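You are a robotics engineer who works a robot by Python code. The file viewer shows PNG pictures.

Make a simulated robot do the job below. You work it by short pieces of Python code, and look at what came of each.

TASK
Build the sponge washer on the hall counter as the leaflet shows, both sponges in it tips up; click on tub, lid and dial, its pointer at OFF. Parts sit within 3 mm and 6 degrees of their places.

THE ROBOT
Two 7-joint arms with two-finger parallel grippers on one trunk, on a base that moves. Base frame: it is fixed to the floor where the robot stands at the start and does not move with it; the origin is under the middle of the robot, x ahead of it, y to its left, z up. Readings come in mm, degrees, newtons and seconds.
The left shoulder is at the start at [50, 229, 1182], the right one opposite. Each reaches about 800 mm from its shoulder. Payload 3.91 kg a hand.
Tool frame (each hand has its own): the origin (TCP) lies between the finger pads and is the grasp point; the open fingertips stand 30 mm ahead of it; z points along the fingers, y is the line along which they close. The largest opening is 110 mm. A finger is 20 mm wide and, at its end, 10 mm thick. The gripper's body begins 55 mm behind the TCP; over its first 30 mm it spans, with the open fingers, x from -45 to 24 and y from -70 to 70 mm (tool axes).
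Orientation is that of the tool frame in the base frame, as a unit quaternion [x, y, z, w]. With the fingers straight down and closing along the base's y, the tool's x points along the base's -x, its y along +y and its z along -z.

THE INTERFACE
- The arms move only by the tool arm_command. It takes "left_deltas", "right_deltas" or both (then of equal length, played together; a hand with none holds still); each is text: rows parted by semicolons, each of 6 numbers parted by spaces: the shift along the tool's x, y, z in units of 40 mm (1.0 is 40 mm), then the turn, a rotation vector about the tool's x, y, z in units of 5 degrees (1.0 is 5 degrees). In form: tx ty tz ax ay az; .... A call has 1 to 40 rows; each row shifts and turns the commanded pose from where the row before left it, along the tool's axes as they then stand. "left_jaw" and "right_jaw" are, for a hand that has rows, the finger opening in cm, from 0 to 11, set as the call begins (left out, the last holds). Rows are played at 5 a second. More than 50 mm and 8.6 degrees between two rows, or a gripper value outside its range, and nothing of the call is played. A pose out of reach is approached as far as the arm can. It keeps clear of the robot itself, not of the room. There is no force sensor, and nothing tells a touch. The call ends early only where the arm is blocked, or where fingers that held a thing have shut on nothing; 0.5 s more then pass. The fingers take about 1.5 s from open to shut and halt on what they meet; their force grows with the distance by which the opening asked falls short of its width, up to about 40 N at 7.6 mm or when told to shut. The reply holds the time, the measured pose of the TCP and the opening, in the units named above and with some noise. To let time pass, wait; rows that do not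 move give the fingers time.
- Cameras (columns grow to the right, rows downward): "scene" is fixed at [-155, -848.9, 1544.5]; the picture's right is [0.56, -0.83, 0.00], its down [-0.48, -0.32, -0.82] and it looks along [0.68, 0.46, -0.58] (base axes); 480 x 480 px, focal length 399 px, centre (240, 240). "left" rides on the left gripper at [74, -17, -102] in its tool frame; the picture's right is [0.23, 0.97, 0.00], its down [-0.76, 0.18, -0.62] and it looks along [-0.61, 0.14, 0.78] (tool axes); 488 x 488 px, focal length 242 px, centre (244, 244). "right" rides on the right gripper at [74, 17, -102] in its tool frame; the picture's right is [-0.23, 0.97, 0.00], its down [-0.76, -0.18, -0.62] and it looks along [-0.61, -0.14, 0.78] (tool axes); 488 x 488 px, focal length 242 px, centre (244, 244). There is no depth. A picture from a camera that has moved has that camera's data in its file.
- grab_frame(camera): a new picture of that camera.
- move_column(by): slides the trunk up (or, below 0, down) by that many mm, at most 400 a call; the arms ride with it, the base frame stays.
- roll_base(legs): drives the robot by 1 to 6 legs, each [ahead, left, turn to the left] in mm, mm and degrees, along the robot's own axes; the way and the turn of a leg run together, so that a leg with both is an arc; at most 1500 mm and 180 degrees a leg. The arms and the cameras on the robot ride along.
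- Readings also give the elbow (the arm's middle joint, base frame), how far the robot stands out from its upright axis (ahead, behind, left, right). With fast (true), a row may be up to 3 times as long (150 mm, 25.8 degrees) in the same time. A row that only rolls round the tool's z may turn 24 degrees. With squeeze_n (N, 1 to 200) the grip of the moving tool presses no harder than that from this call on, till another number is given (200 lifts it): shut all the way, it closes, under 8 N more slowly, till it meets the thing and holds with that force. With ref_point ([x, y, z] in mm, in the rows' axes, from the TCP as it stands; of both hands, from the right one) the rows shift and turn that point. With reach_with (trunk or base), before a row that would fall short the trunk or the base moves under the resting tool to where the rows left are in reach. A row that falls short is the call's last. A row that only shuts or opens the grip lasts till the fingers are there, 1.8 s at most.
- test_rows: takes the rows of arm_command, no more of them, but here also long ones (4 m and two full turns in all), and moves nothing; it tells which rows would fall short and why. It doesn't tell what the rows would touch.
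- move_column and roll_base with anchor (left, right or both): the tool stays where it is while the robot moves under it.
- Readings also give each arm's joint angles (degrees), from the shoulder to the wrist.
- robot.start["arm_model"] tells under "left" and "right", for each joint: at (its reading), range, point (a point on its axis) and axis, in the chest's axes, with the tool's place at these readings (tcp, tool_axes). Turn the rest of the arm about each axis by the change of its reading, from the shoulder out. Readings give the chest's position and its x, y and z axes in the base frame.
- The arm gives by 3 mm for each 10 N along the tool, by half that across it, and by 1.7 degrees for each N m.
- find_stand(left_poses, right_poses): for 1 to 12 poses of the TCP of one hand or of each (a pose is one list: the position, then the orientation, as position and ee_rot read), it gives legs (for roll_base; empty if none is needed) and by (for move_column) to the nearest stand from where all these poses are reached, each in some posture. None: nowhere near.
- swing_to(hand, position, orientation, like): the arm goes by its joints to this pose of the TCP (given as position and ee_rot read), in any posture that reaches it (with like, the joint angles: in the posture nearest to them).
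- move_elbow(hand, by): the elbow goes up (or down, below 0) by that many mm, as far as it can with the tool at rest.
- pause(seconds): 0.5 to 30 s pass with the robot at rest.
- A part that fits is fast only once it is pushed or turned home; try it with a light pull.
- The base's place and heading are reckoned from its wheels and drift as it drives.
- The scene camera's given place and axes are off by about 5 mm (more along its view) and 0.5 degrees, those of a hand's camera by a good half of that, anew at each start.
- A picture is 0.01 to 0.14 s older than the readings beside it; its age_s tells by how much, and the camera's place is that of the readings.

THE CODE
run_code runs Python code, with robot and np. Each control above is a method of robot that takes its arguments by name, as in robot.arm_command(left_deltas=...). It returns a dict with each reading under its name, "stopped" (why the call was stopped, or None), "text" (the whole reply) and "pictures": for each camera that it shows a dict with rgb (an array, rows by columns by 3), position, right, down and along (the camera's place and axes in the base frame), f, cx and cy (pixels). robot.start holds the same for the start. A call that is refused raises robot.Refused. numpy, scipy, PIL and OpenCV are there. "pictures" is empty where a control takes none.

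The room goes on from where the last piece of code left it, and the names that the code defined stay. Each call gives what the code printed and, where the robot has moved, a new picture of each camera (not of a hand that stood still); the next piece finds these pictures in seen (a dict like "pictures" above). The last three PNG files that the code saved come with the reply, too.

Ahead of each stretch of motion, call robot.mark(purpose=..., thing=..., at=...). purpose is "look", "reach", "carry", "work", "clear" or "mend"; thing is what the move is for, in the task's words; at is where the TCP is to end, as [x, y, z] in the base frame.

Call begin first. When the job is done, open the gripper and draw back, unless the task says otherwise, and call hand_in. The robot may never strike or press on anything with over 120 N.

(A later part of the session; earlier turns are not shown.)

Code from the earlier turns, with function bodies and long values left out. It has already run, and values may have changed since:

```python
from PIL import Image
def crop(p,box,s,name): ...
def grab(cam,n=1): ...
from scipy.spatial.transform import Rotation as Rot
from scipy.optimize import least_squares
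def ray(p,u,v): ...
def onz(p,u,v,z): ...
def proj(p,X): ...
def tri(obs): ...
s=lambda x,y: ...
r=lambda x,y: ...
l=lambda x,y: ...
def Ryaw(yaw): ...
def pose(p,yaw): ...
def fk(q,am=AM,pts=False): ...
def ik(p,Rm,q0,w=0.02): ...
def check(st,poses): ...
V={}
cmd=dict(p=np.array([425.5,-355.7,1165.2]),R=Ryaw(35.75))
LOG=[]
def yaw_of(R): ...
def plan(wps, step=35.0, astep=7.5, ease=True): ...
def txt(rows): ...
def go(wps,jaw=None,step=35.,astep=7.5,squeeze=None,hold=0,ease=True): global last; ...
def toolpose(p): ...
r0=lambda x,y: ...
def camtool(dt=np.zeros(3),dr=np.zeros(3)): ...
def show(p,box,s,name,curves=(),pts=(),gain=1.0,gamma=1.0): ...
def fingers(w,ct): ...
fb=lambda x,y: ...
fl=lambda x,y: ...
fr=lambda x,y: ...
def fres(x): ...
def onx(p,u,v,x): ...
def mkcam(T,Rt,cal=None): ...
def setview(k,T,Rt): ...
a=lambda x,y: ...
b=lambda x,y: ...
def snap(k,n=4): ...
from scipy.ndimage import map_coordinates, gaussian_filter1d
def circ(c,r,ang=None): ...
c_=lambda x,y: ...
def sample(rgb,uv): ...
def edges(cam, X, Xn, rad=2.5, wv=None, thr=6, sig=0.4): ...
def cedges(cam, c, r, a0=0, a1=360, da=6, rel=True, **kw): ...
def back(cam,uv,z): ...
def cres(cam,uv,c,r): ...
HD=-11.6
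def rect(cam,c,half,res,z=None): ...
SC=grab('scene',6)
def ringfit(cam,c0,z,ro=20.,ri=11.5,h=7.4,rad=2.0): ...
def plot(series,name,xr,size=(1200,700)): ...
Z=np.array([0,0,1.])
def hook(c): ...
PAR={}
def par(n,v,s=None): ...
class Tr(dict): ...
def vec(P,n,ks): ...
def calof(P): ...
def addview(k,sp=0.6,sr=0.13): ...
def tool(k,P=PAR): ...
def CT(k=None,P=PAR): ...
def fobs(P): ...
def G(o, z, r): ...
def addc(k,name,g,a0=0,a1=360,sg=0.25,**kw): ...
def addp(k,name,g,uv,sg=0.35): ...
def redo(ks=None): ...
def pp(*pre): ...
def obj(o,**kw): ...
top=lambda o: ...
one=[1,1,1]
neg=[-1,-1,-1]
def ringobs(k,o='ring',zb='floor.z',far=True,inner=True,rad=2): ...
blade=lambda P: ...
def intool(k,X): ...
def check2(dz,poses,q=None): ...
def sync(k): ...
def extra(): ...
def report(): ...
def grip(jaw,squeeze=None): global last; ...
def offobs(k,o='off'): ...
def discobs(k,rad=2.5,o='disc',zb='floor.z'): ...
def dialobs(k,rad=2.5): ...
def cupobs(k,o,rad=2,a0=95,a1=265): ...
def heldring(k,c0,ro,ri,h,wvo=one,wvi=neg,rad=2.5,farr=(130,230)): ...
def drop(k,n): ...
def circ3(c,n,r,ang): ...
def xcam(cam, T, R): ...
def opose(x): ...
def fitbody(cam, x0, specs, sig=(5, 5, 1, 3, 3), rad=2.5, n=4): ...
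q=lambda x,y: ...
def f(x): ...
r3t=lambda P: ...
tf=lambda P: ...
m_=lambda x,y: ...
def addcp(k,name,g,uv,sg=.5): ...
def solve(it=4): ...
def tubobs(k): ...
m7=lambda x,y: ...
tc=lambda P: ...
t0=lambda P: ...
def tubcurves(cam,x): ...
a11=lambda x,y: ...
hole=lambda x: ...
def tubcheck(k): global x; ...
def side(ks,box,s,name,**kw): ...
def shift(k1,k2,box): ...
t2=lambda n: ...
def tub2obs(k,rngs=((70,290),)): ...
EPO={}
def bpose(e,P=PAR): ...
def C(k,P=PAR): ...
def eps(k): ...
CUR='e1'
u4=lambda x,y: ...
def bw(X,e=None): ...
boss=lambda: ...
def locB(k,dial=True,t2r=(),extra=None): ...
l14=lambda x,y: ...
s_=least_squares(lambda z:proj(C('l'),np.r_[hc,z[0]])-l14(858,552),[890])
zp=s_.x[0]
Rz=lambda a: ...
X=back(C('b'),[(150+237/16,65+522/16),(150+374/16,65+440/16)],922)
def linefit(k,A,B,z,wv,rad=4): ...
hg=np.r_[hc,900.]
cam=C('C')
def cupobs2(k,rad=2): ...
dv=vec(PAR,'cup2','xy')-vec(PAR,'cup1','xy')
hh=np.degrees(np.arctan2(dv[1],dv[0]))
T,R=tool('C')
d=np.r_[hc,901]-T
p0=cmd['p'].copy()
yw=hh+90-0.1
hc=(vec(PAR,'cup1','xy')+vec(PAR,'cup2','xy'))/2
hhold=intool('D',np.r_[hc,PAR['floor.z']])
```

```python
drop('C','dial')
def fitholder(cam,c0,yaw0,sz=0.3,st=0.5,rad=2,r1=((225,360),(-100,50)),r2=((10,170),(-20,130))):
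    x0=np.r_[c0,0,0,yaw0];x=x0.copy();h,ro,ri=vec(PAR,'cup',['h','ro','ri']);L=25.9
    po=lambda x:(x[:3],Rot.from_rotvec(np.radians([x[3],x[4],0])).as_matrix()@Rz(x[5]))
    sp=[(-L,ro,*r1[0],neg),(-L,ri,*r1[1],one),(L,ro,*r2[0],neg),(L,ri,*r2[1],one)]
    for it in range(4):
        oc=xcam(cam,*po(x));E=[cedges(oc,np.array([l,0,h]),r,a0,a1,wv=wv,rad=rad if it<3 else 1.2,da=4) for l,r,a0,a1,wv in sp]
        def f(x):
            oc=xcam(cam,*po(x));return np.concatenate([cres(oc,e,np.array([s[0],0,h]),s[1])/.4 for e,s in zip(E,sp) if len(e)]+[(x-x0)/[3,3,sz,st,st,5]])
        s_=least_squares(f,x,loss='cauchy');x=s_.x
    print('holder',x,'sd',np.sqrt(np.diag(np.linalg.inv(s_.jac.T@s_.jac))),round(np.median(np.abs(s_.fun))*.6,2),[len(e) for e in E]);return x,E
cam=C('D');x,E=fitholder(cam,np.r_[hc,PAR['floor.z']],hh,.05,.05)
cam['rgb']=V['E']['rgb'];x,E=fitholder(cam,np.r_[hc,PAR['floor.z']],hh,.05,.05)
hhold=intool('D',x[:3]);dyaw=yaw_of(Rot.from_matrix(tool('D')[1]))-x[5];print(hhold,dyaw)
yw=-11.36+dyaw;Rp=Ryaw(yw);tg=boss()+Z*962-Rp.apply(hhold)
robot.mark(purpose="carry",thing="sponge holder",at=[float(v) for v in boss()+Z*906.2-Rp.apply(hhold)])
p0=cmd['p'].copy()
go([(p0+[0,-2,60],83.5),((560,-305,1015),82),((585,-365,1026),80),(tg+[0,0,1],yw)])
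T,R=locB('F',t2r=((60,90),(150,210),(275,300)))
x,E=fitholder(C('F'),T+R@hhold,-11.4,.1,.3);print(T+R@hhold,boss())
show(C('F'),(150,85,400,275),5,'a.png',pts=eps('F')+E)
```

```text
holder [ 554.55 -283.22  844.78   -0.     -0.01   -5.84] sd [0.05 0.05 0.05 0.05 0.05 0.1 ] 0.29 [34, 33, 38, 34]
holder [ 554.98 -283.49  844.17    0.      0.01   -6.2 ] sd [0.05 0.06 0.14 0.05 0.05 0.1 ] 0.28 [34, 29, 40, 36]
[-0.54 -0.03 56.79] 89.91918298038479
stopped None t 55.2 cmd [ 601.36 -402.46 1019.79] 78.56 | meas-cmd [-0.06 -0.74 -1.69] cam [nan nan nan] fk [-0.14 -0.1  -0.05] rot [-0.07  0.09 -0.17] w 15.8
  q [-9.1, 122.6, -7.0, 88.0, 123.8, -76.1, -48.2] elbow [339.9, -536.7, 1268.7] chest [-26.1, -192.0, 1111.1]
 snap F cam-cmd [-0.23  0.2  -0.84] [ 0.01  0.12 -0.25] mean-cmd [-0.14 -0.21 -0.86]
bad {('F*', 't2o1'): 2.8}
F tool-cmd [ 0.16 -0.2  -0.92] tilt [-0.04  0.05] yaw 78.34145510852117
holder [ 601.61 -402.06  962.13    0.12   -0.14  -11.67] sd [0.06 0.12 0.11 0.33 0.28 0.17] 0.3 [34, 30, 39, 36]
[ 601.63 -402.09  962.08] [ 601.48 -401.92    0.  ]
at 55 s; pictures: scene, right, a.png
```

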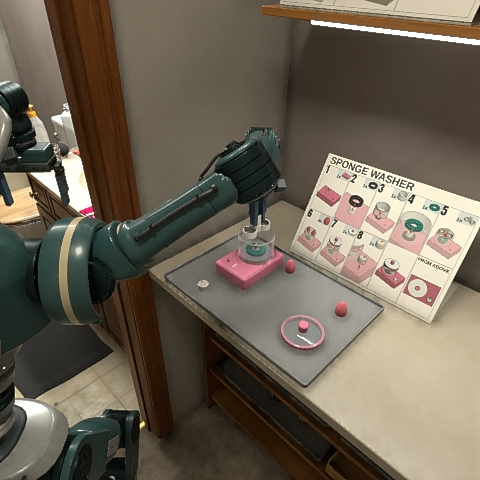

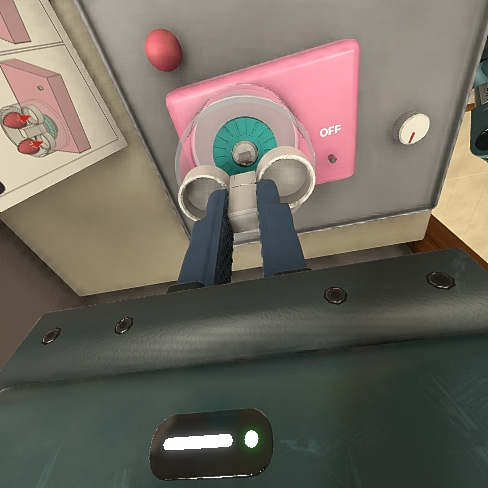

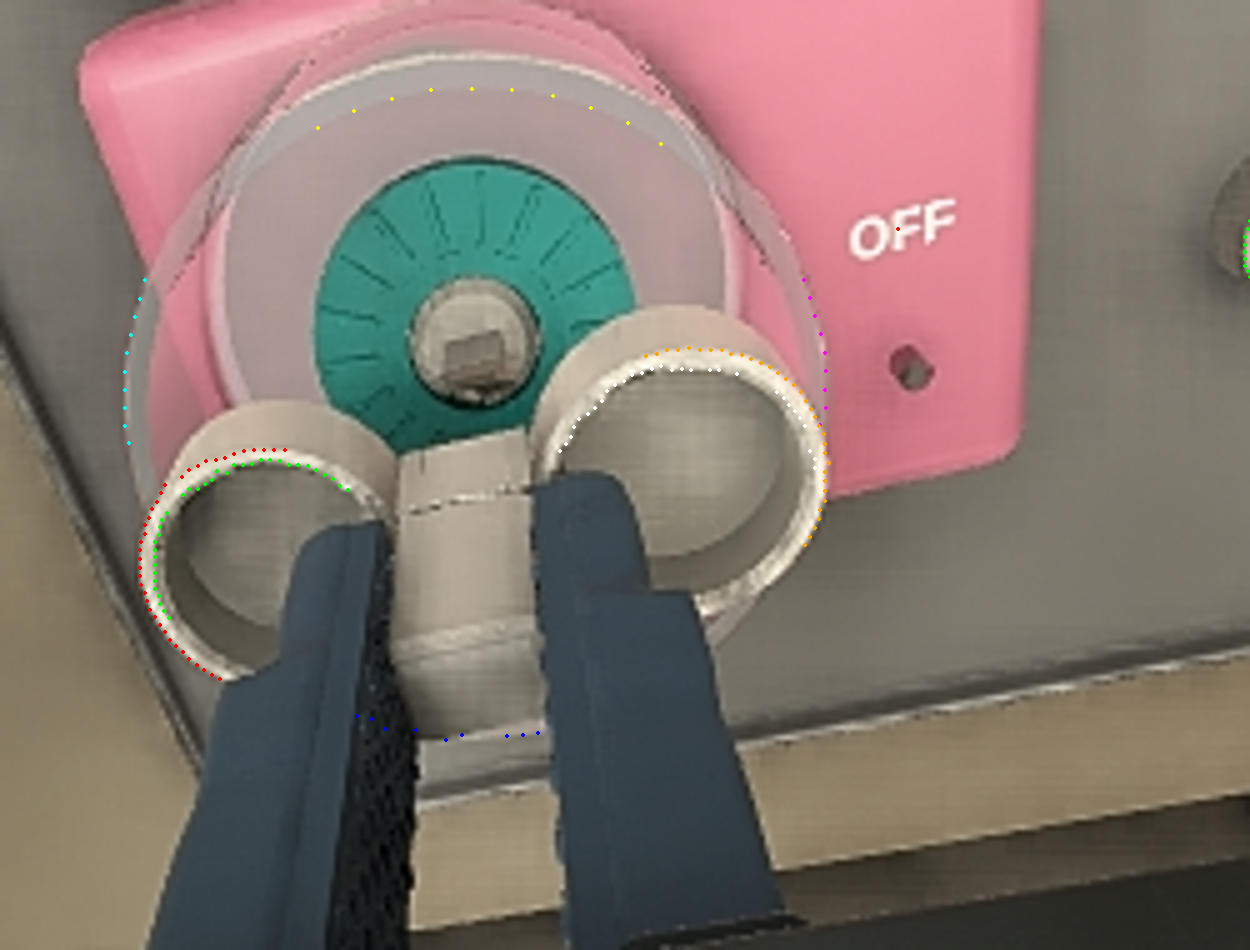

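```python
drop('F*','t2o1');addp('F*','pin','pin',(150+917/5,85+372/5))
obj('disc2',x=600.2,y=-402,z=899.5)
def d2obs(k,a0=-60,a1=60): addc(k+'*','d2',G('disc2','disc2.z','disc.ro'),a0,a1,wv=[2,0,0],rad=2)
d2obs('B');d2obs('F');addc('B*','d2t',G('disc2',lambda P:P['disc2.z']+5,'disc.ro'),100,260,wv=[2,0,0]);addp('B*','pin','pin',(150+933/5,85+479/5))
solve(2)
rob=lambda r:np.sign(r)*np.sqrt(np.log1p(r**2))
def fitholder(cam,c0,yaw0,sz=0.3,st=0.5,rad=2,r1=((225,360),(-100,50)),r2=((10,170),(-20,130))):
    x0=np.r_[c0,0,0,yaw0];x=x0.copy();h,ro,ri=vec(PAR,'cup',['h','ro','ri']);L=25.9
    po=lambda x:(x[:3],Rot.from_rotvec(np.radians([x[3],x[4],0])).as_matrix()@Rz(x[5]))
    sp=[(-L,ro,*r1[0],neg),(-L,ri,*r1[1],one),(L,ro,*r2[0],neg),(L,ri,*r2[1],one)]
    for it in range(4):
        oc=xcam(cam,*po(x));E=[cedges(oc,np.array([l,0,h]),r,a0,a1,wv=wv,rad=rad if it<3 else 1.2,da=4) for l,r,a0,a1,wv in sp]
        def f(y):
            oc=xcam(cam,*po(y));return np.concatenate([rob(cres(oc,e,np.array([s[0],0,h]),s[1]+y[6+i%2])/.4) for i,(e,s) in enumerate(zip(E,sp)) if len(e)]+[(y[:6]-x0)/[3,3,sz,st,st,5],y[6:]/.3])
        s_=least_squares(f,np.r_[x,0,0]);x=s_.x[:6]
    print('holder',s_.x,round(np.median(np.abs(s_.fun))*.6,2),[len(e) for e in E]);return x,E
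cam=C('D');x,E=fitholder(cam,np.r_[hc,PAR['floor.z']],hh,.05,.05)
cam['rgb']=V['E']['rgb'];x,E=fitholder(cam,np.r_[hc,PAR['floor.z']],hh,.05,.05)
hhold=intool('D',x[:3]);dyaw=yaw_of(Rot.from_matrix(tool('D')[1]))-x[5];print(hhold,dyaw)
T,R=tool('F');X=T+R@hhold;print(X,boss())
d=(boss()-X)*[.6,.6,0];p0=cmd['p'].copy();yw+=0.2
go([(p0+d-6*Z,yw),(p0+d+(926-X[2])*Z,yw)],step=9)
T,R=locB('G',t2r=((50,85),(275,310)),extra=lambda k:d2obs(k,-25,40));X=T+R@hhold;print(X,boss())
x,E=fitholder(C('G'),T+R@hhold,-11.4,.1,.3)
show(C('G'),(135,85,400,275),5,'a.png',pts=eps('G')+E)
```

```text
holder [ 554.58 -283.25  844.81   -0.     -0.01   -5.84   -0.04    0.06] 0.25 [34, 33, 38, 33]
holder [ 554.89 -283.82  844.78    0.01    0.01   -6.16   -0.23   -0.02] 0.27 [34, 30, 39, 36]
[-0.16  0.05 56.1 ] 89.91334675801613
[ 601.48 -402.44  962.68] [ 601.48 -401.91    0.  ]
stopped None t 56.8 cmd [ 601.36 -402.14  983.12] 78.76 | meas-cmd [-1.06  0.44 -0.92] cam [nan nan nan] fk [-0.72 -0.27 -0.44] rot [-0.16  0.02  0.05] w 15.8
  q [-11.7, 119.9, -7.5, 89.9, 120.9, -72.0, -47.1] elbow [346.7, -538.4, 1255.9] chest [-26.1, -192.0, 1111.1]
 snap G cam-cmd [ 0.28  0.84 -0.3 ] [-0.01  0.13  0.11] mean-cmd [-0.5   0.34 -0.55]
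G tool-cmd [ 0.04 -0.02 -0.6 ] tilt [ 0.01 -0.12] yaw 78.79787451557353
[ 601.38 -402.1   926.42] [ 601.45 -401.91    0.  ]
holder [ 601.36 -401.94  926.37    0.22   -0.07  -11.13   -0.22    0.01] 0.27 [34, 23, 38, 38]
at 57 s; pictures: scene, right, a.png
```

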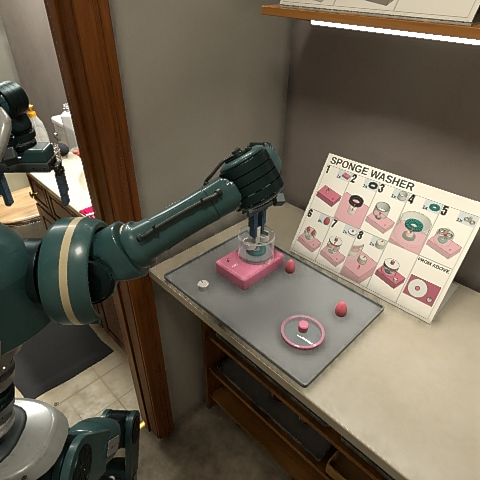

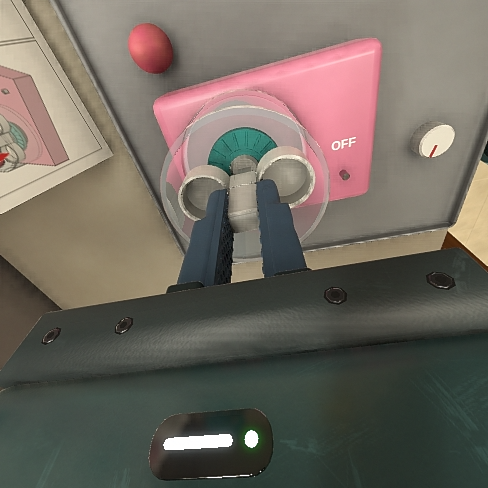

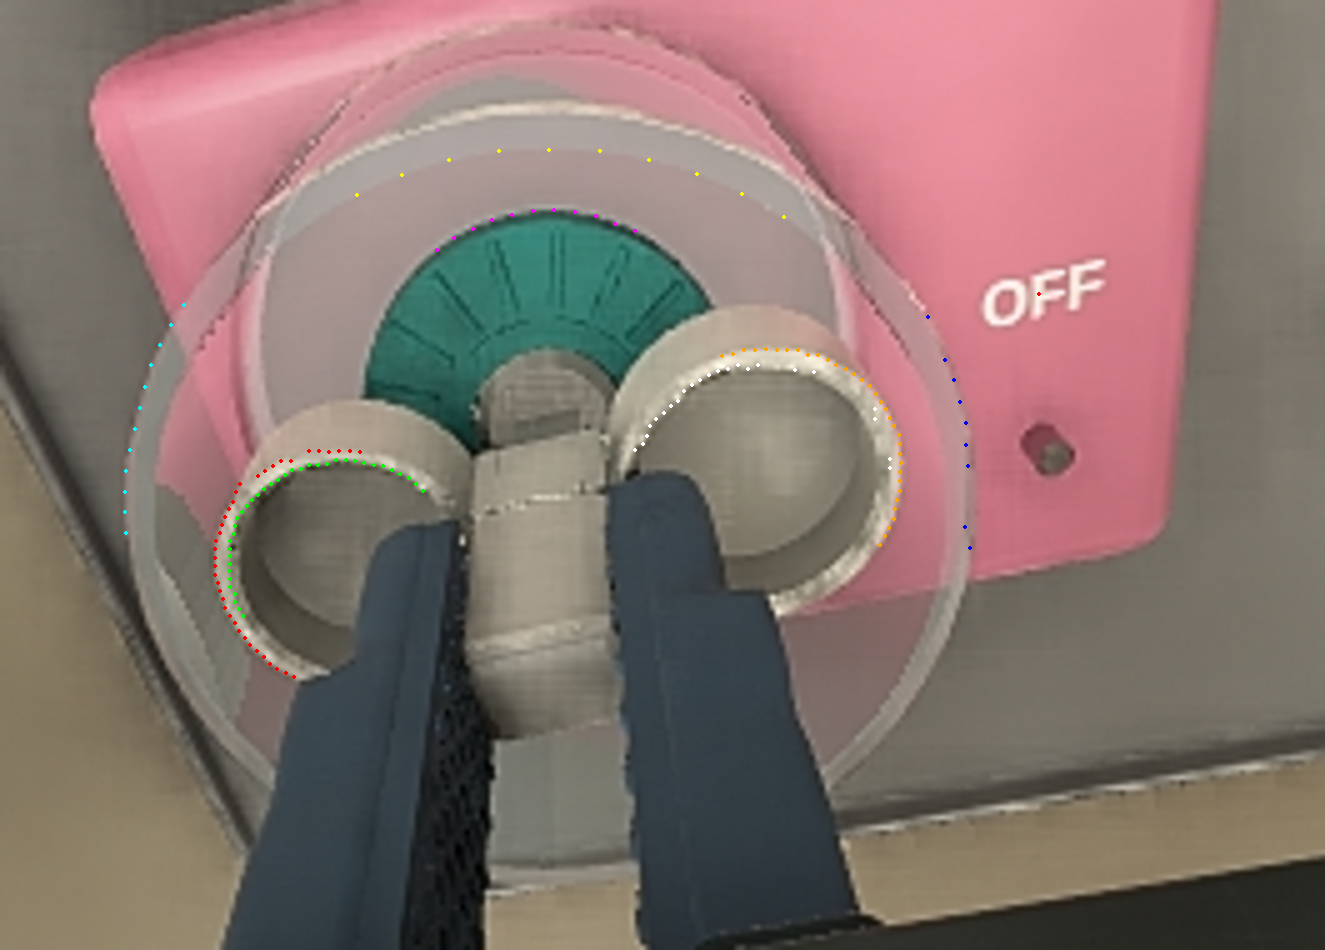

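```python
p0=cmd['p'].copy()+[0.05,0.08,0]
go([(p0-10*Z,yw)],step=4,ease=False)
L=LOG[-1];e=(L['m']+L['mk'])/2-L['cp']
if e[2]<1.2: go([(p0-21.7*Z,yw)],step=4,ease=False)
T,R=locB('H',t2r=((50,85),(275,310)),extra=lambda k:d2obs(k,-25,40));X=T+R@hhold;print(X,boss())
x,E=fitholder(C('H'),T+R@hhold,-11.4,.5,.3)
show(C('H'),(135,85,400,275),5,'a.png',pts=eps('H')+E)
```

```text
stopped None t 57.7 cmd [ 601.41 -402.06  973.12] 78.76 | meas-cmd [-0.31 -0.74 -0.22] cam [nan nan nan] fk [-0.13 -0.33 -0.16] rot [-0.16  0.02  0.05] w 15.8
  q [-12.7, 119.2, -7.4, 90.1, 120.2, -70.9, -46.8] elbow [348.4, -538.8, 1250.3] chest [-26.0, -192.0, 1111.1]
stopped None t 58.6 cmd [ 601.41 -402.06  961.42] 78.76 | meas-cmd [0.49 0.26 1.88] cam [nan nan nan] fk [-0.54 -0.53  2.13] rot [-0.32  0.03  0.05] w 15.8
  q [-14.1, 119.3, -7.9, 90.5, 120.2, -68.9, -46.7] elbow [352.0, -537.5, 1250.5] chest [-26.5, -192.4, 1112.2]
 snap H cam-cmd [-0.46  0.6   2.12] [-0.23 -0.03  0.16] mean-cmd [-0.17  0.11  2.04]
H tool-cmd [-0.33  0.23  1.45] tilt [-0.04 -0.16] yaw 78.82562949504849
[ 601.02 -401.83  906.77] [ 601.47 -401.91    0.  ]
holder [ 601.12 -401.41  906.23    0.11   -0.1   -11.17   -0.08    0.15] 0.25 [34, 29, 32, 31]
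at 59 s; pictures: scene, right, a.png
```

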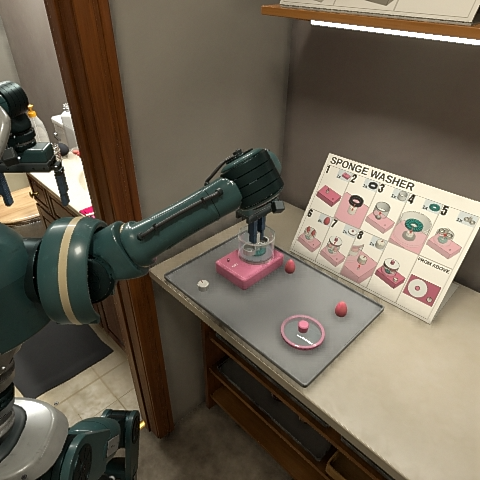

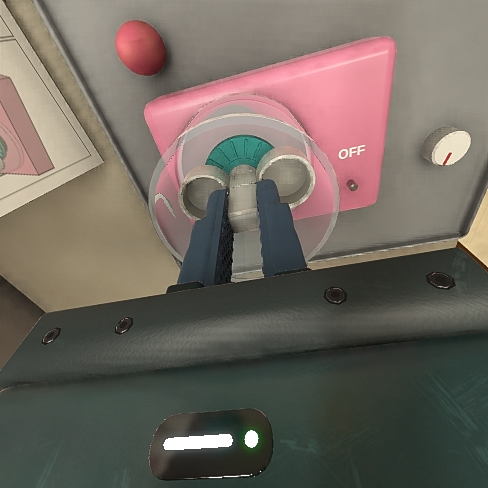

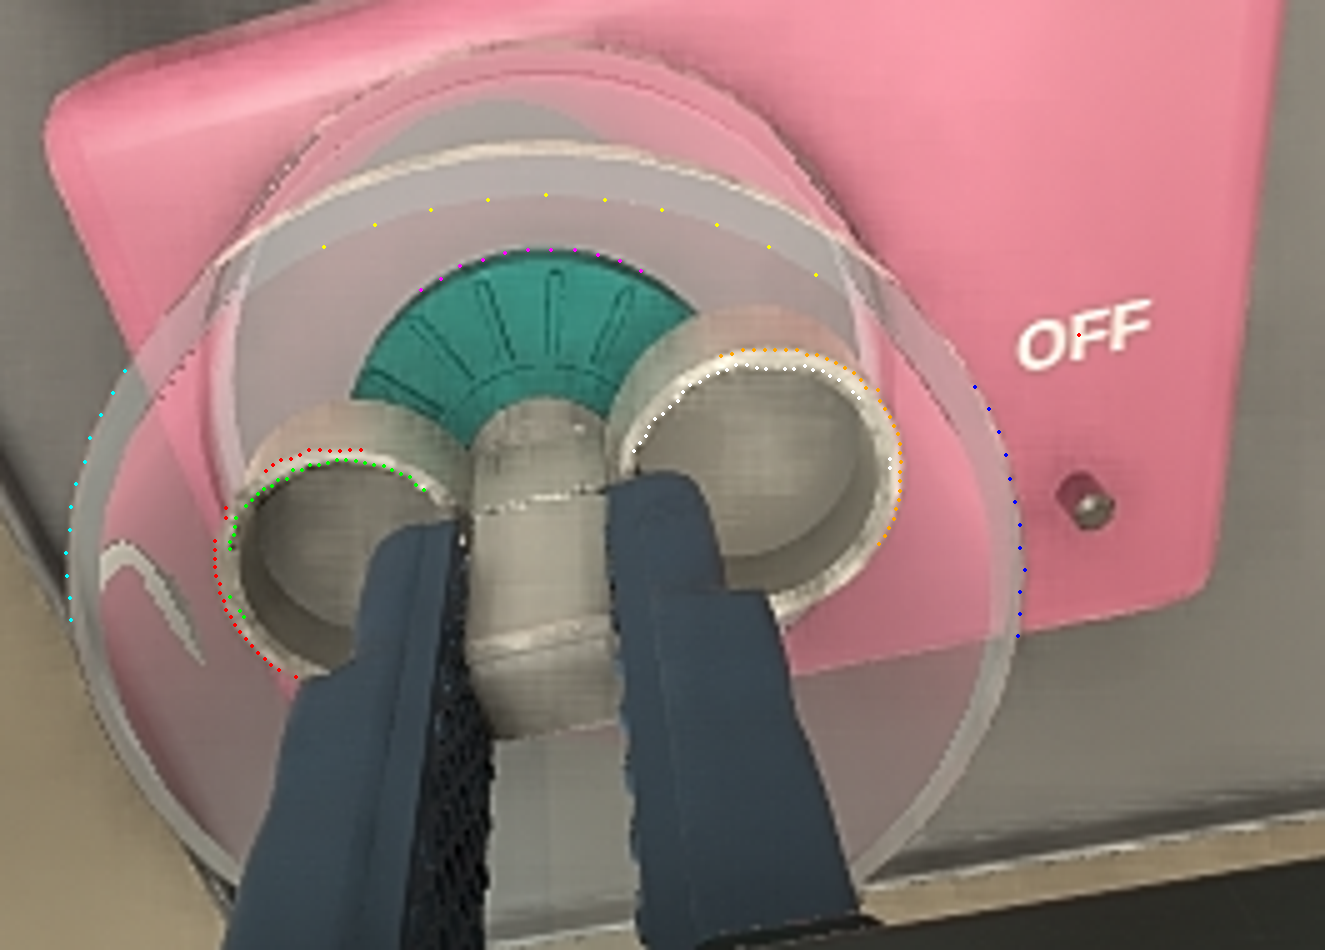

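```python
def outline(cam,c,rmax=45,n=72,wv=(1,-1,0)):
    p=proj(cam,c);out=[]
    for a_ in np.radians(np.arange(n)*360/n):
        d=np.array([np.cos(a_),np.sin(a_)]);ss=np.arange(3,rmax,.1);Q=p+ss[:,None]*d
        I=sample(cam['rgb'],Q);red=(I[:,0]-I[:,1])/(I[:,0]+I[:,1]+1)
        j=np.argmax(red<0.2)
        if j==0 or Q[j].min()<2 or Q[j].max()>486: continue
        g=gaussian_filter1d(I[:,1],4,order=1);w=np.abs(ss-ss[j])<1.5;jj=np.argmax(np.where(w,g,-9))
        out.append(Q[jj] if g[jj]>0.8 else Q[j])
    return np.array(out)
def prof(s):
    # egg: widest radius R at height z0, lower half-axis a (exponent n1), upper half-axis b, taper t
    R,z0,a_,b_,t=s
    th=np.linspace(-np.pi/2,np.pi/2,41);z=np.where(th<0,a_,b_)*np.sin(th)+z0
    r=R*np.cos(th)*(1-t*np.clip(np.sin(th),0,1)**1.5)
    return z,r
from scipy.spatial import ConvexHull
def eggpts(c,s,Rm=np.eye(3)):
    z,r=prof(s);a_=np.radians(np.arange(0,360,5))
    return np.stack([r[:,None]*np.cos(a_),r[:,None]*np.sin(a_),z[:,None]+0*a_],-1).reshape(-1,3)@Rm.T+c
def hullres(cam,X,uv):
    h=ConvexHull(proj(cam,X));return (uv@h.equations[:,:2].T+h.equations[:,2]).max(1)
def hullcurve(cam,X):
    Q=proj(cam,X);h=ConvexHull(Q);return Q[np.r_[h.vertices,h.vertices[0]]]
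fz=PAR['floor.z']
ks=['a','i','j','k','l','p','q','r','x','z','F','H']
OL={k:outline(C(k),[633.7,-494.2,860]) for k in ks}
OL['m']=np.array([m_(*p) for p in[(893,759),(840,815),(955,830),(908,903),(862,872),(945,875),(860,772),(935,778)]]*4)
def f(x): return np.concatenate([hullres(C(k),eggpts([x[0],x[1],fz],x[2:]),OL[k]) for k in OL])
s_=least_squares(f,[633.7,-494.2,15,14,14,26,.2],loss='soft_l1',f_scale=.3);print(s_.x,s_.fun.std(),np.sqrt(np.diag(np.linalg.inv(s_.jac.T@s_.jac)))*.3)
sp1=np.r_[s_.x[:2],fz];egg=s_.x[2:]
ims=[]
for k in ['k','z','m','a']:
    cam=C(k);c=proj(cam,sp1+18*Z).astype(int);ims.append(show(cam,(c[0]-42,c[1]-42,c[0]+42,c[1]+42),5,'tmp.jpg',curves=[hullcurve(cam,eggpts(sp1,egg))]))
Image.fromarray(np.hstack([np.array(i) for i in ims])).save('a.png')
show(C('p'),(0,160,70,235),12,'b.png');crop(SC,(325,292,357,324),25,'c.png')
```

```text
[ 633.73 -493.03   14.21   11.28   19.11   27.51    0.15] 0.458582037202709 [0.06 0.03 0.02 0.29 0.59 0.33 0.02]
at 59 s; pictures: a.png, b.png, c.png
```

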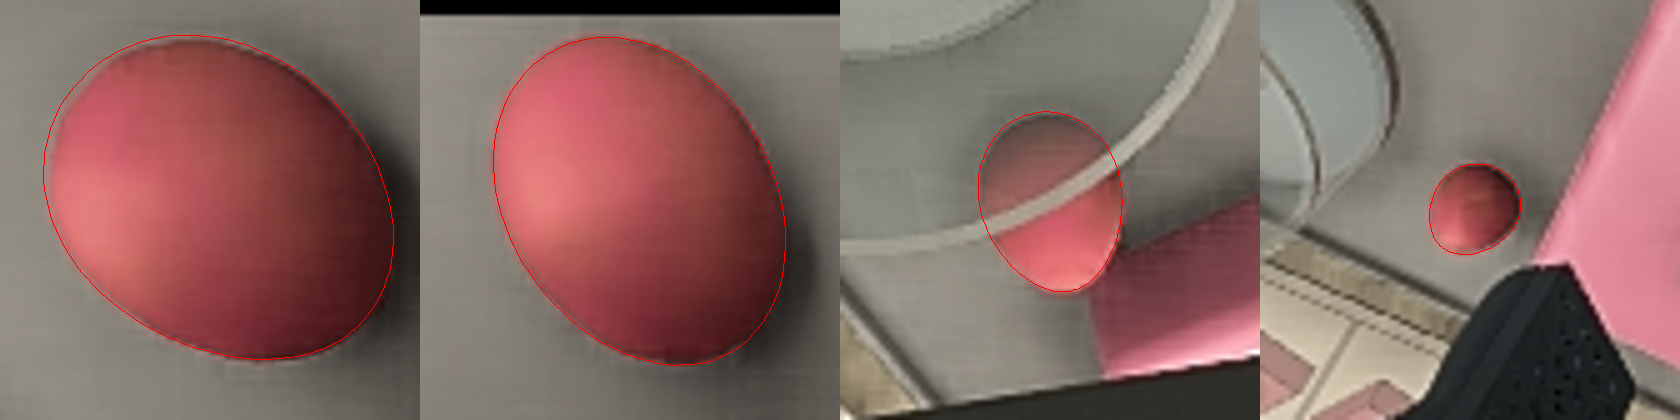

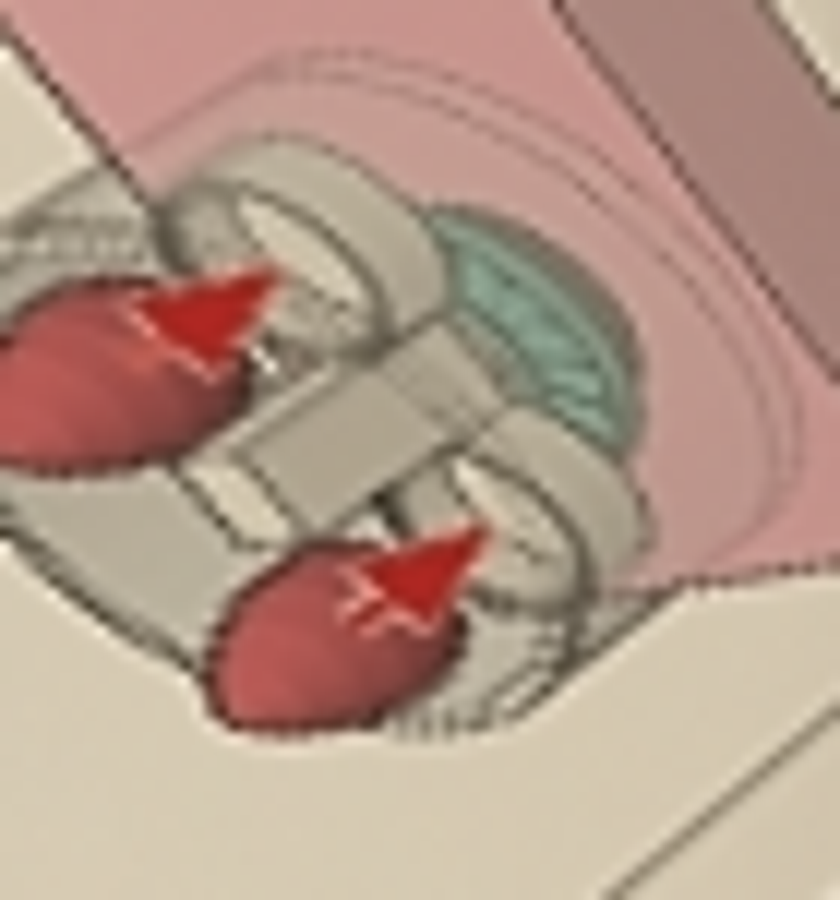

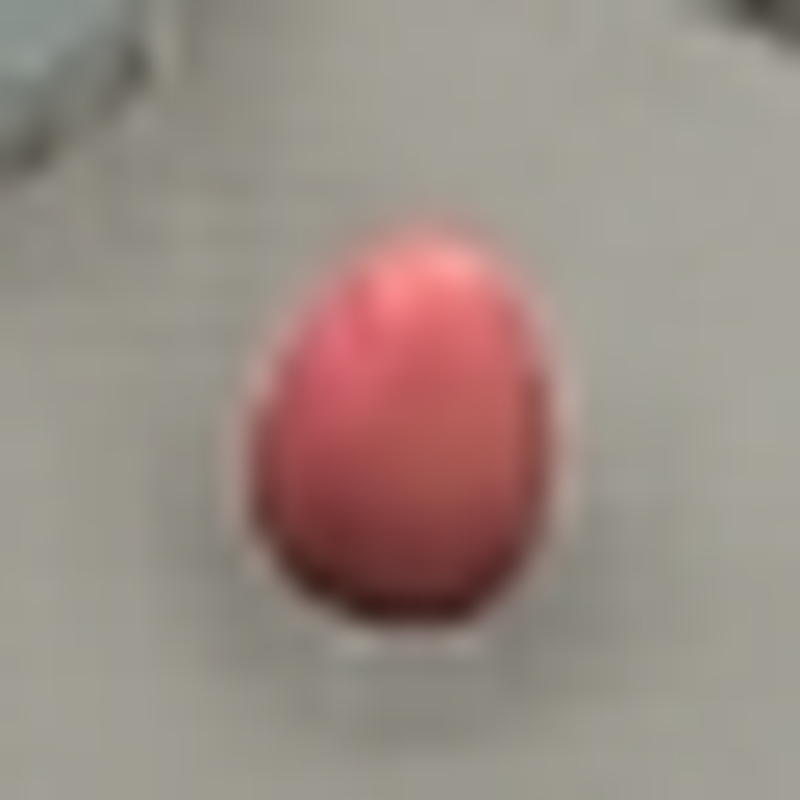

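```python
def prof(s):
    R,z0,r0,b_,t=s
    th=np.linspace(0,np.pi/2,22);zl=np.linspace(0,1,10)[:-1]
    return np.r_[zl*z0,b_*np.sin(th)+z0],np.r_[R-(R-r0)*(1-zl)**2,R*np.cos(th)*(1-t*np.sin(th)**2)]
s_=least_squares(f,[633.7,-493,14.2,13,10,27,.15],loss='soft_l1',f_scale=.3);print(s_.x,s_.fun.std(),np.sqrt(np.diag(np.linalg.inv(s_.jac.T@s_.jac)))*.3)
sp1=np.r_[s_.x[:2],fz];egg=s_.x[2:]
# cup floor depth from view D/E
cam=C('D');uv=np.array([(170+x_/7,125+y_/7) for x_,y_ in[(860,485),(930,430),(955,370)]]);uv2=np.array([(170+x_/7,125+y_/7) for x_,y_ in[(122,500),(160,560),(185,580)]])
s_=least_squares(lambda y:np.r_[cres(cam,uv,np.r_[vec(PAR,'cup1','xy'),fz+y[0]],y[1]),cres(cam,uv2,np.r_[vec(PAR,'cup2','xy'),fz+y[0]],y[1]),(y[1]-15)*2],[2,15]);print('cup floor',s_.x)
p0=cmd['p'].copy()
robot.mark(purpose="clear",thing="sponge holder",at=[float(v) for v in p0+[0,0,35]])
grip(30)
Rs=Ryaw(110);sg=sp1+Z*(9+30)+Rs.apply([4,0,0])
go([(p0+[0,0,34],yw)],step=14)
T,R=locB('I',t2r=((50,85),(275,310)),extra=lambda k:d2obs(k,-25,40))
hx,E=fitholder(C('I'),boss()+Z*906.3,-11.4,2,1)
show(C('I'),(135,85,400,275),5,'a.png',pts=eps('I')+E)
robot.mark(purpose="reach",thing="first sponge",at=[float(v) for v in sg])
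go([((622,-465,995),100),(sg+[0,-.5,70],110),(sg+[0,-.5,38],110)],jaw=36,step=30)
snap('J');addview('J')
cam=C('J');show(cam,(135,85,400,305),5,'b.png',curves=[hullcurve(cam,eggpts(sp1,egg))])
```

```text
[ 633.76 -493.04   14.19   10.91   11.69   29.02    0.26] 0.4567797088113793 [0.06 0.03 0.02 0.27 0.11 0.43 0.03]
cup floor [ 3.52 14.93]
stopped None t 59.2 cmd [ 601.41 -402.06  961.42] 78.76 | meas-cmd [ 0.29  0.06 -1.02] cam [nan nan nan] fk [-0.37 -1.37  0.15] rot [-0.32  0.03  0.05] w 30.1
  q [-14.2, 119.2, -8.0, 90.5, 120.1, -68.8, -46.8] elbow [355.0, -536.0, 1250.5] chest [-26.1, -192.5, 1112.1]
stopped None t 60.6 cmd [ 601.41 -402.06  995.42] 78.76 | meas-cmd [-1.01 -0.14 -0.22] cam [nan nan nan] fk [-1.01 -0.1  -0.05] rot [-0.16  0.02  0.05] w 30.1
  q [-10.7, 120.7, -7.3, 89.5, 121.6, -73.4, -47.4] elbow [342.8, -537.5, 1261.0] chest [-26.3, -192.0, 1111.8]
 snap I cam-cmd [ 0.29  0.77 -0.72] [-0.18 -0.04  0.14] mean-cmd [-0.58  0.18 -0.33]
I tool-cmd [ 0.07  0.35 -0.61] tilt [-0.12 -0.08] yaw 78.87458491231574
holder [ 601.37 -400.59  904.53    0.5     0.66  -10.7     0.28    0.22] 0.3 [34, 35, 38, 31]
stopped None t 62.3 cmd [ 635.13 -497.3   921.86] 110.0 | meas-cmd [-1.43 -1.6  -1.06] cam [nan nan nan] fk [-1.71 -0.94 -0.33] rot [-0.07 -0.09 -0.05] w 36.0
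  q [-12.5, 106.7, -10.0, 75.1, 112.6, -73.1, -92.3] elbow [352.4, -568.3, 1191.6] chest [-26.4, -192.1, 1112.0]
 snap J cam-cmd [-1.47 -0.44 -1.67] [0.06 0.01 0.06] mean-cmd [-1.54 -1.   -1.02]
at 62 s; pictures: scene, right, a.png, b.png
```

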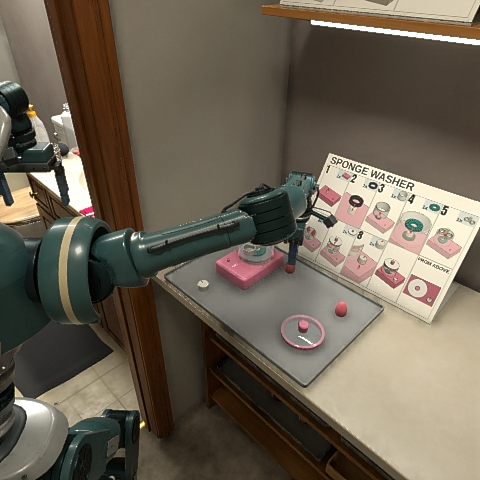

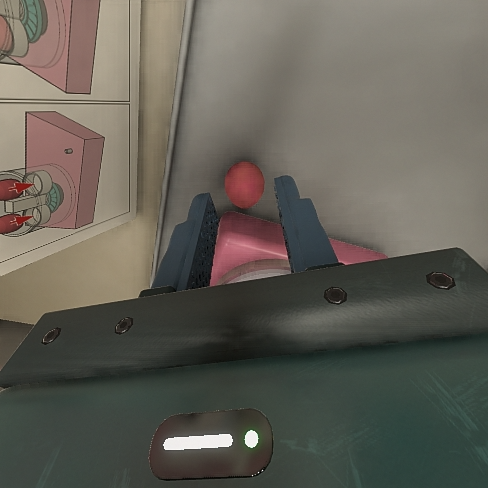

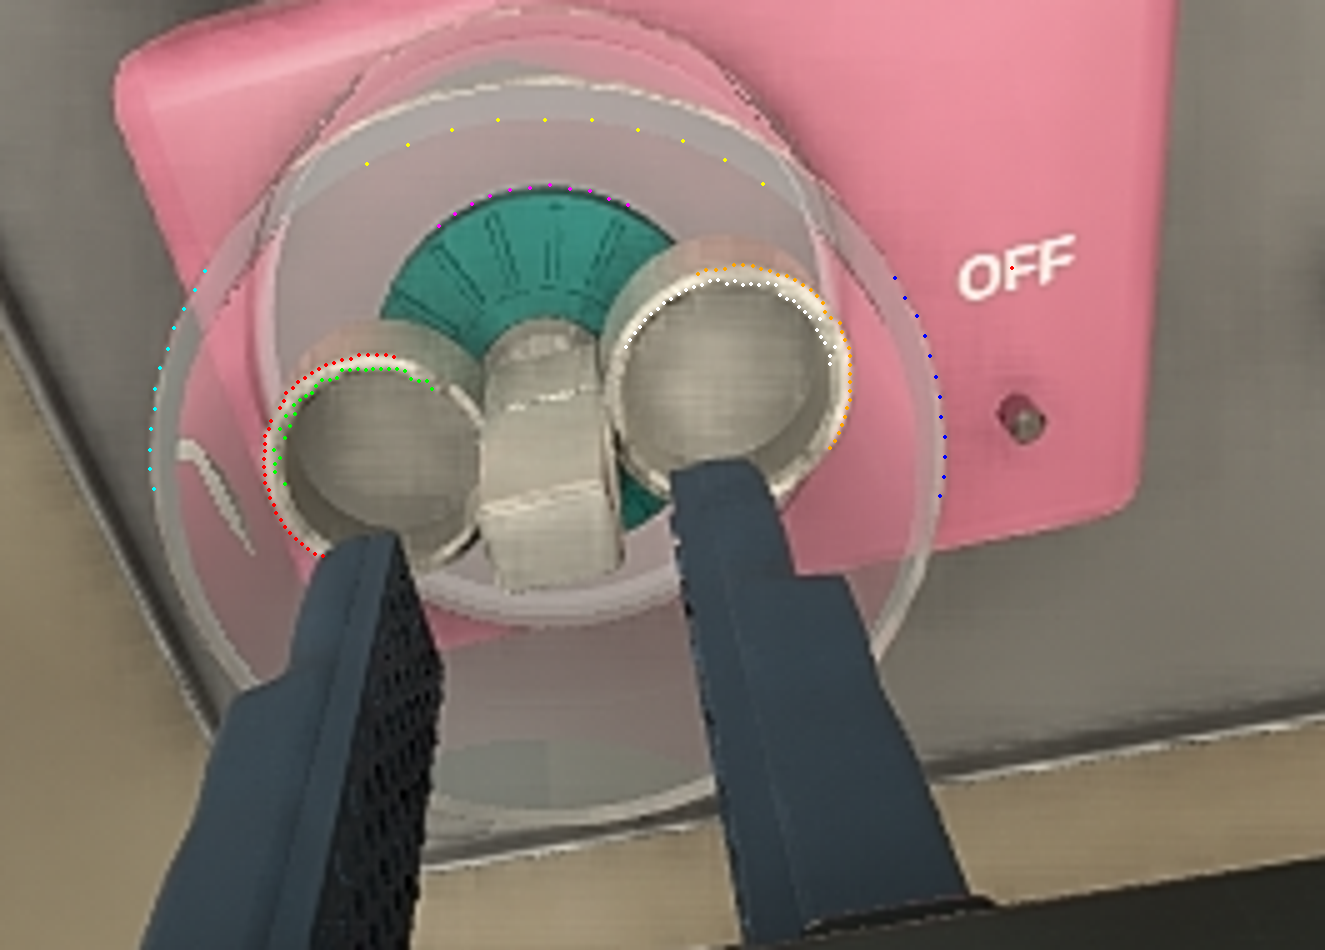

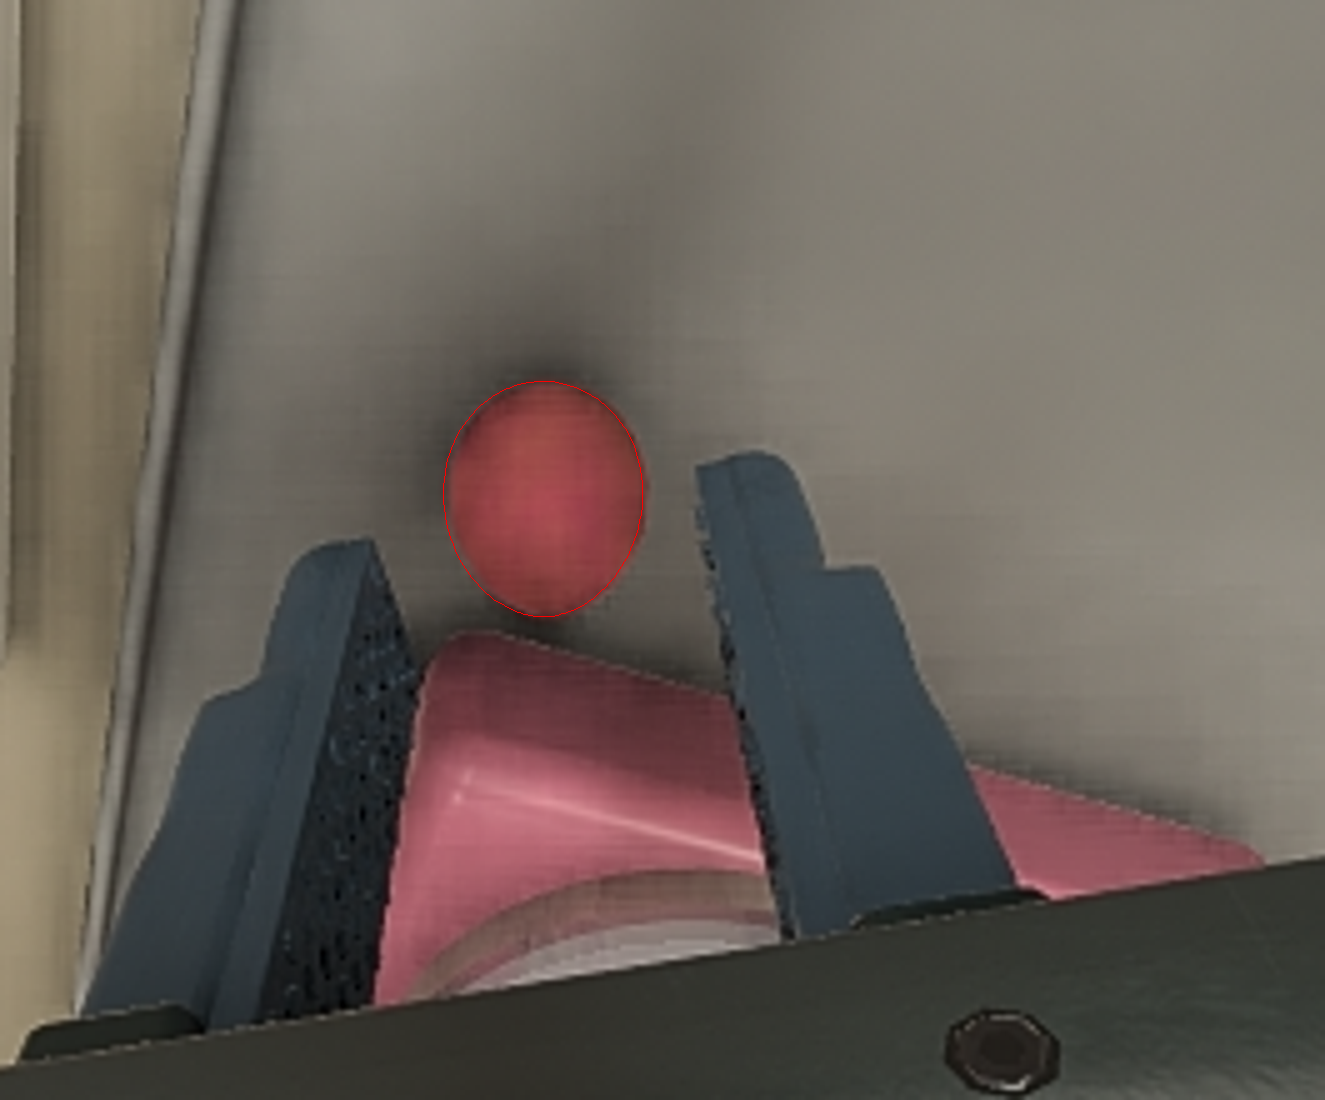

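```python
def fitegg(k,c0,ok=None,free=False,sz=.2):
    cam=C(k);c=np.array(c0,float);x=np.r_[c,0,0]
    for it in range(3):
        Q=hullcurve(cam,eggpts(x[:3],egg,opose(x)[1]));dl=np.r_[0,np.cumsum(np.linalg.norm(np.diff(Q,axis=0),axis=1))];t=np.linspace(0,dl[-1],80)[:-1]
        Pp=np.c_[np.interp(t,dl,Q[:,0]),np.interp(t,dl,Q[:,1])];Tg=np.roll(Pp,-1,0)-np.roll(Pp,1,0);N=np.c_[Tg[:,1],-Tg[:,0]];N/=np.linalg.norm(N,axis=1)[:,None]
        ss=np.arange(-4,4.01,.1);I=sample(cam['rgb'],Pp[:,None]+ss[None,:,None]*N[:,None]);g=-gaussian_filter1d(I[...,0]-I[...,1]*.5-I[...,2]*.5,5,axis=1,order=1)*10
        g[:,np.abs(ss)>2.8]=-9;i=g.argmax(1);m=(g.max(1)>6)&(np.abs(ss[i])<2.7);uv=(Pp+ss[i][:,None]*N)[m]
        f=lambda y:np.r_[rob(hullres(cam,eggpts(y[:3],egg,opose(y)[1]),uv)/.4-y[5]),(y[:5]-np.r_[c,0,0])/[5,5,sz,8 if free else .05,8 if free else .05],y[5]]
        s_=least_squares(f,np.r_[x,0]);x=s_.x[:5]
    print('egg',s_.x,len(uv));return x,uv
x,uv=fitegg('J',sp1);T,R=tool('J')
d=x[:3]+Z*38.5+Rs.apply([4,0,0])-T;print(d)
p0=cmd['p'].copy()
go([(p0+d*[.7,.7,0]-10*Z,110),(p0+d*[.7,.7,1],110)],step=11)
snap('K');addview('K');x,uv=fitegg('K',sp1);hs=intool('K',x[:3]);print(hs)
cam=C('K');show(cam,(185,145,325,265),7,'a.png',curves=[hullcurve(cam,eggpts(x[:3],egg))])
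if abs(hs[1])<1.3 and -5.5<hs[0]<-2.8:
    grip(0,5);snap('L');show(V['L'],(185,145,325,265),7,'b.png',curves=[hullcurve(cam,eggpts(x[:3],egg))])
```

```text
egg [ 633.1  -493.    844.85    0.      0.     -0.35] 79
[  0.87   1.53 -37.49]
stopped None t 63.6 cmd [ 635.74 -496.23  884.37] 110.0 | meas-cmd [-1.04 -0.27 -0.17] cam [nan nan nan] fk [-1.86 -0.48 -0.38] rot [-0.   -0.   -0.21] w 36.0
  q [-20.3, 103.9, -5.2, 74.6, 110.7, -69.4, -91.5] elbow [358.8, -569.5, 1171.9] chest [-26.3, -192.0, 1112.0]
 snap K cam-cmd [-2.46 -0.65 -0.52] [ 0.04  0.03 -0.04] mean-cmd [-1.79 -0.47 -0.36]
egg [ 632.98 -492.67  844.84    0.      0.     -0.47] 79
[-4.1  -0.45 39.17]
stopped None t 64.6 cmd [ 635.74 -496.23  884.37] 110.0 | meas-cmd [-0.94 -0.27  0.13] cam [nan nan nan] fk [-1.82 -0.53 -0.44] rot [-0.07 -0.09 -0.21] w 27.5
  q [-20.2, 103.8, -5.2, 74.6, 110.6, -69.4, -91.5] elbow [358.8, -569.5, 1171.9] chest [-26.4, -192.0, 1112.0]
 snap L cam-cmd [-2.36 -0.72 -0.21] [ 0.05 -0.03 -0.05] mean-cmd [-1.71 -0.51 -0.17]
at 65 s; pictures: scene, right, a.png, b.png
```

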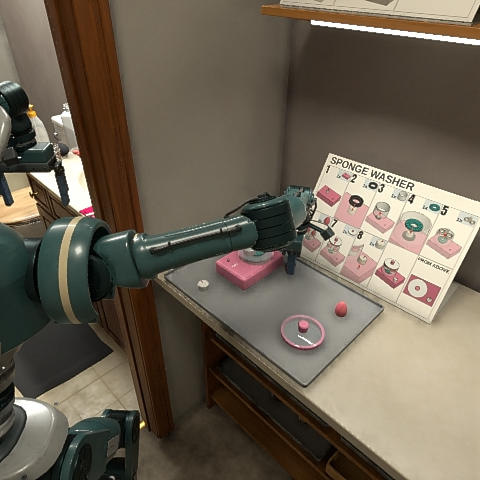

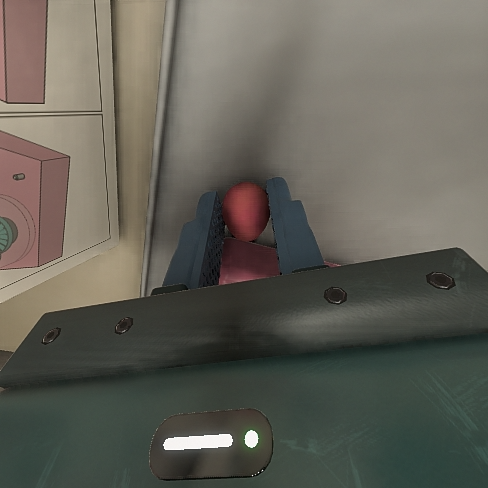

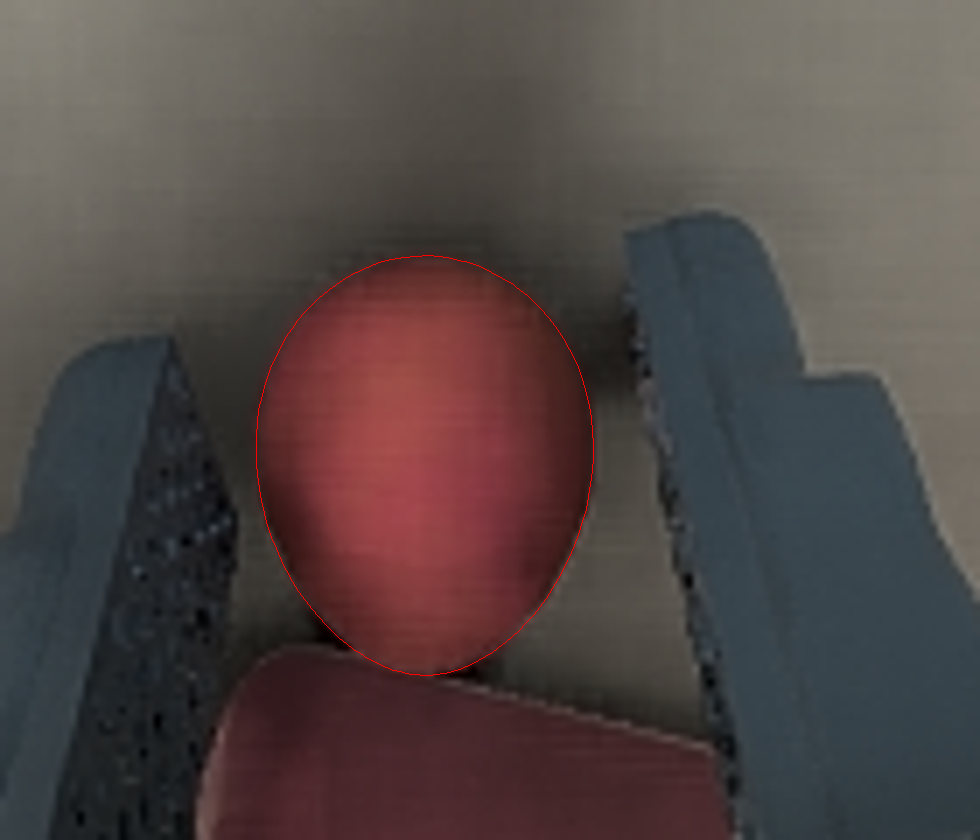

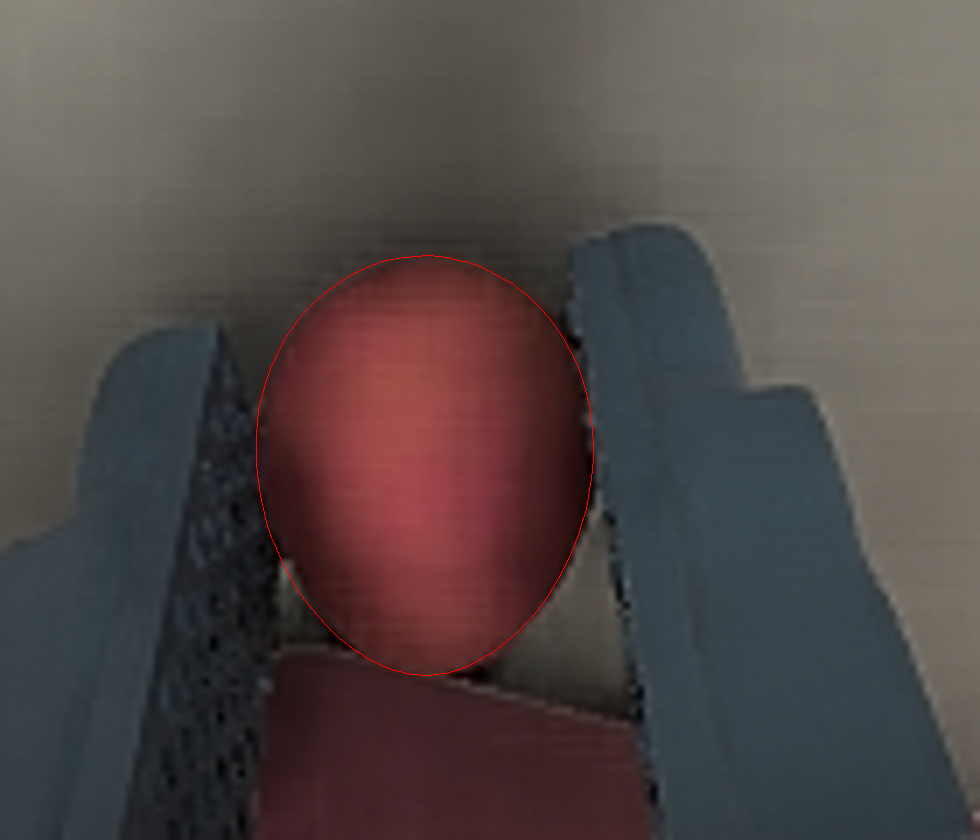

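```python
hs[1]+=0.3
Uh=Rz(-11.0)[:,0]
cupN=boss()-25.9*Uh;cupF=boss()+25.9*Uh
yw=168.8;Rp=Ryaw(yw);tg=cupN+Z*961-Rp.apply(hs)
p0=cmd['p'].copy()
wp=[(p0+[0,0,35],110),(p0+[-8,12,105],132),((596,-432,1008),158),(tg,yw)]
print(robot.test_rows(right_deltas=txt(plan(wp+[(tg-50*Z,yw)])[0]))['text'])
robot.mark(purpose="carry",thing="first sponge",at=[float(v) for v in tg-47*Z])
go(wp)
snap('M');addview('M');EPO['M']=CUR
T,R=tool('M');cam=C('M')
def modelcurves(cam): return [proj(cam,circ(c+Z*922.2,17.5)) for c in(cupN,cupF)]+[proj(cam,circ(boss()+Z*953.2,r_)) for r_ in(45.7,48.8)]
show(cam,(135,85,400,305),5,'a.png',curves=modelcurves(cam)+[hullcurve(cam,eggpts(T+R@hs,egg))])
```

```text
every row is in reach
stopped None t 67.0 cmd [ 580.   -397.93 1000.17] 168.8 | meas-cmd [-0.4   0.43 -0.47] cam [nan nan nan] fk [-1.59  0.87 -0.05] rot [-0.   -0.   -0.05] w 27.5
  q [-1.3, 111.2, -4.6, 95.4, 110.8, -82.4, -129.6] elbow [334.8, -570.8, 1221.9] chest [-26.3, -192.0, 1112.3]
 snap M cam-cmd [-0.6  -0.23 -1.04] [ 0.    0.03 -0.08] mean-cmd [-0.86  0.36 -0.52]
at 67 s; pictures: scene, right, a.png
```

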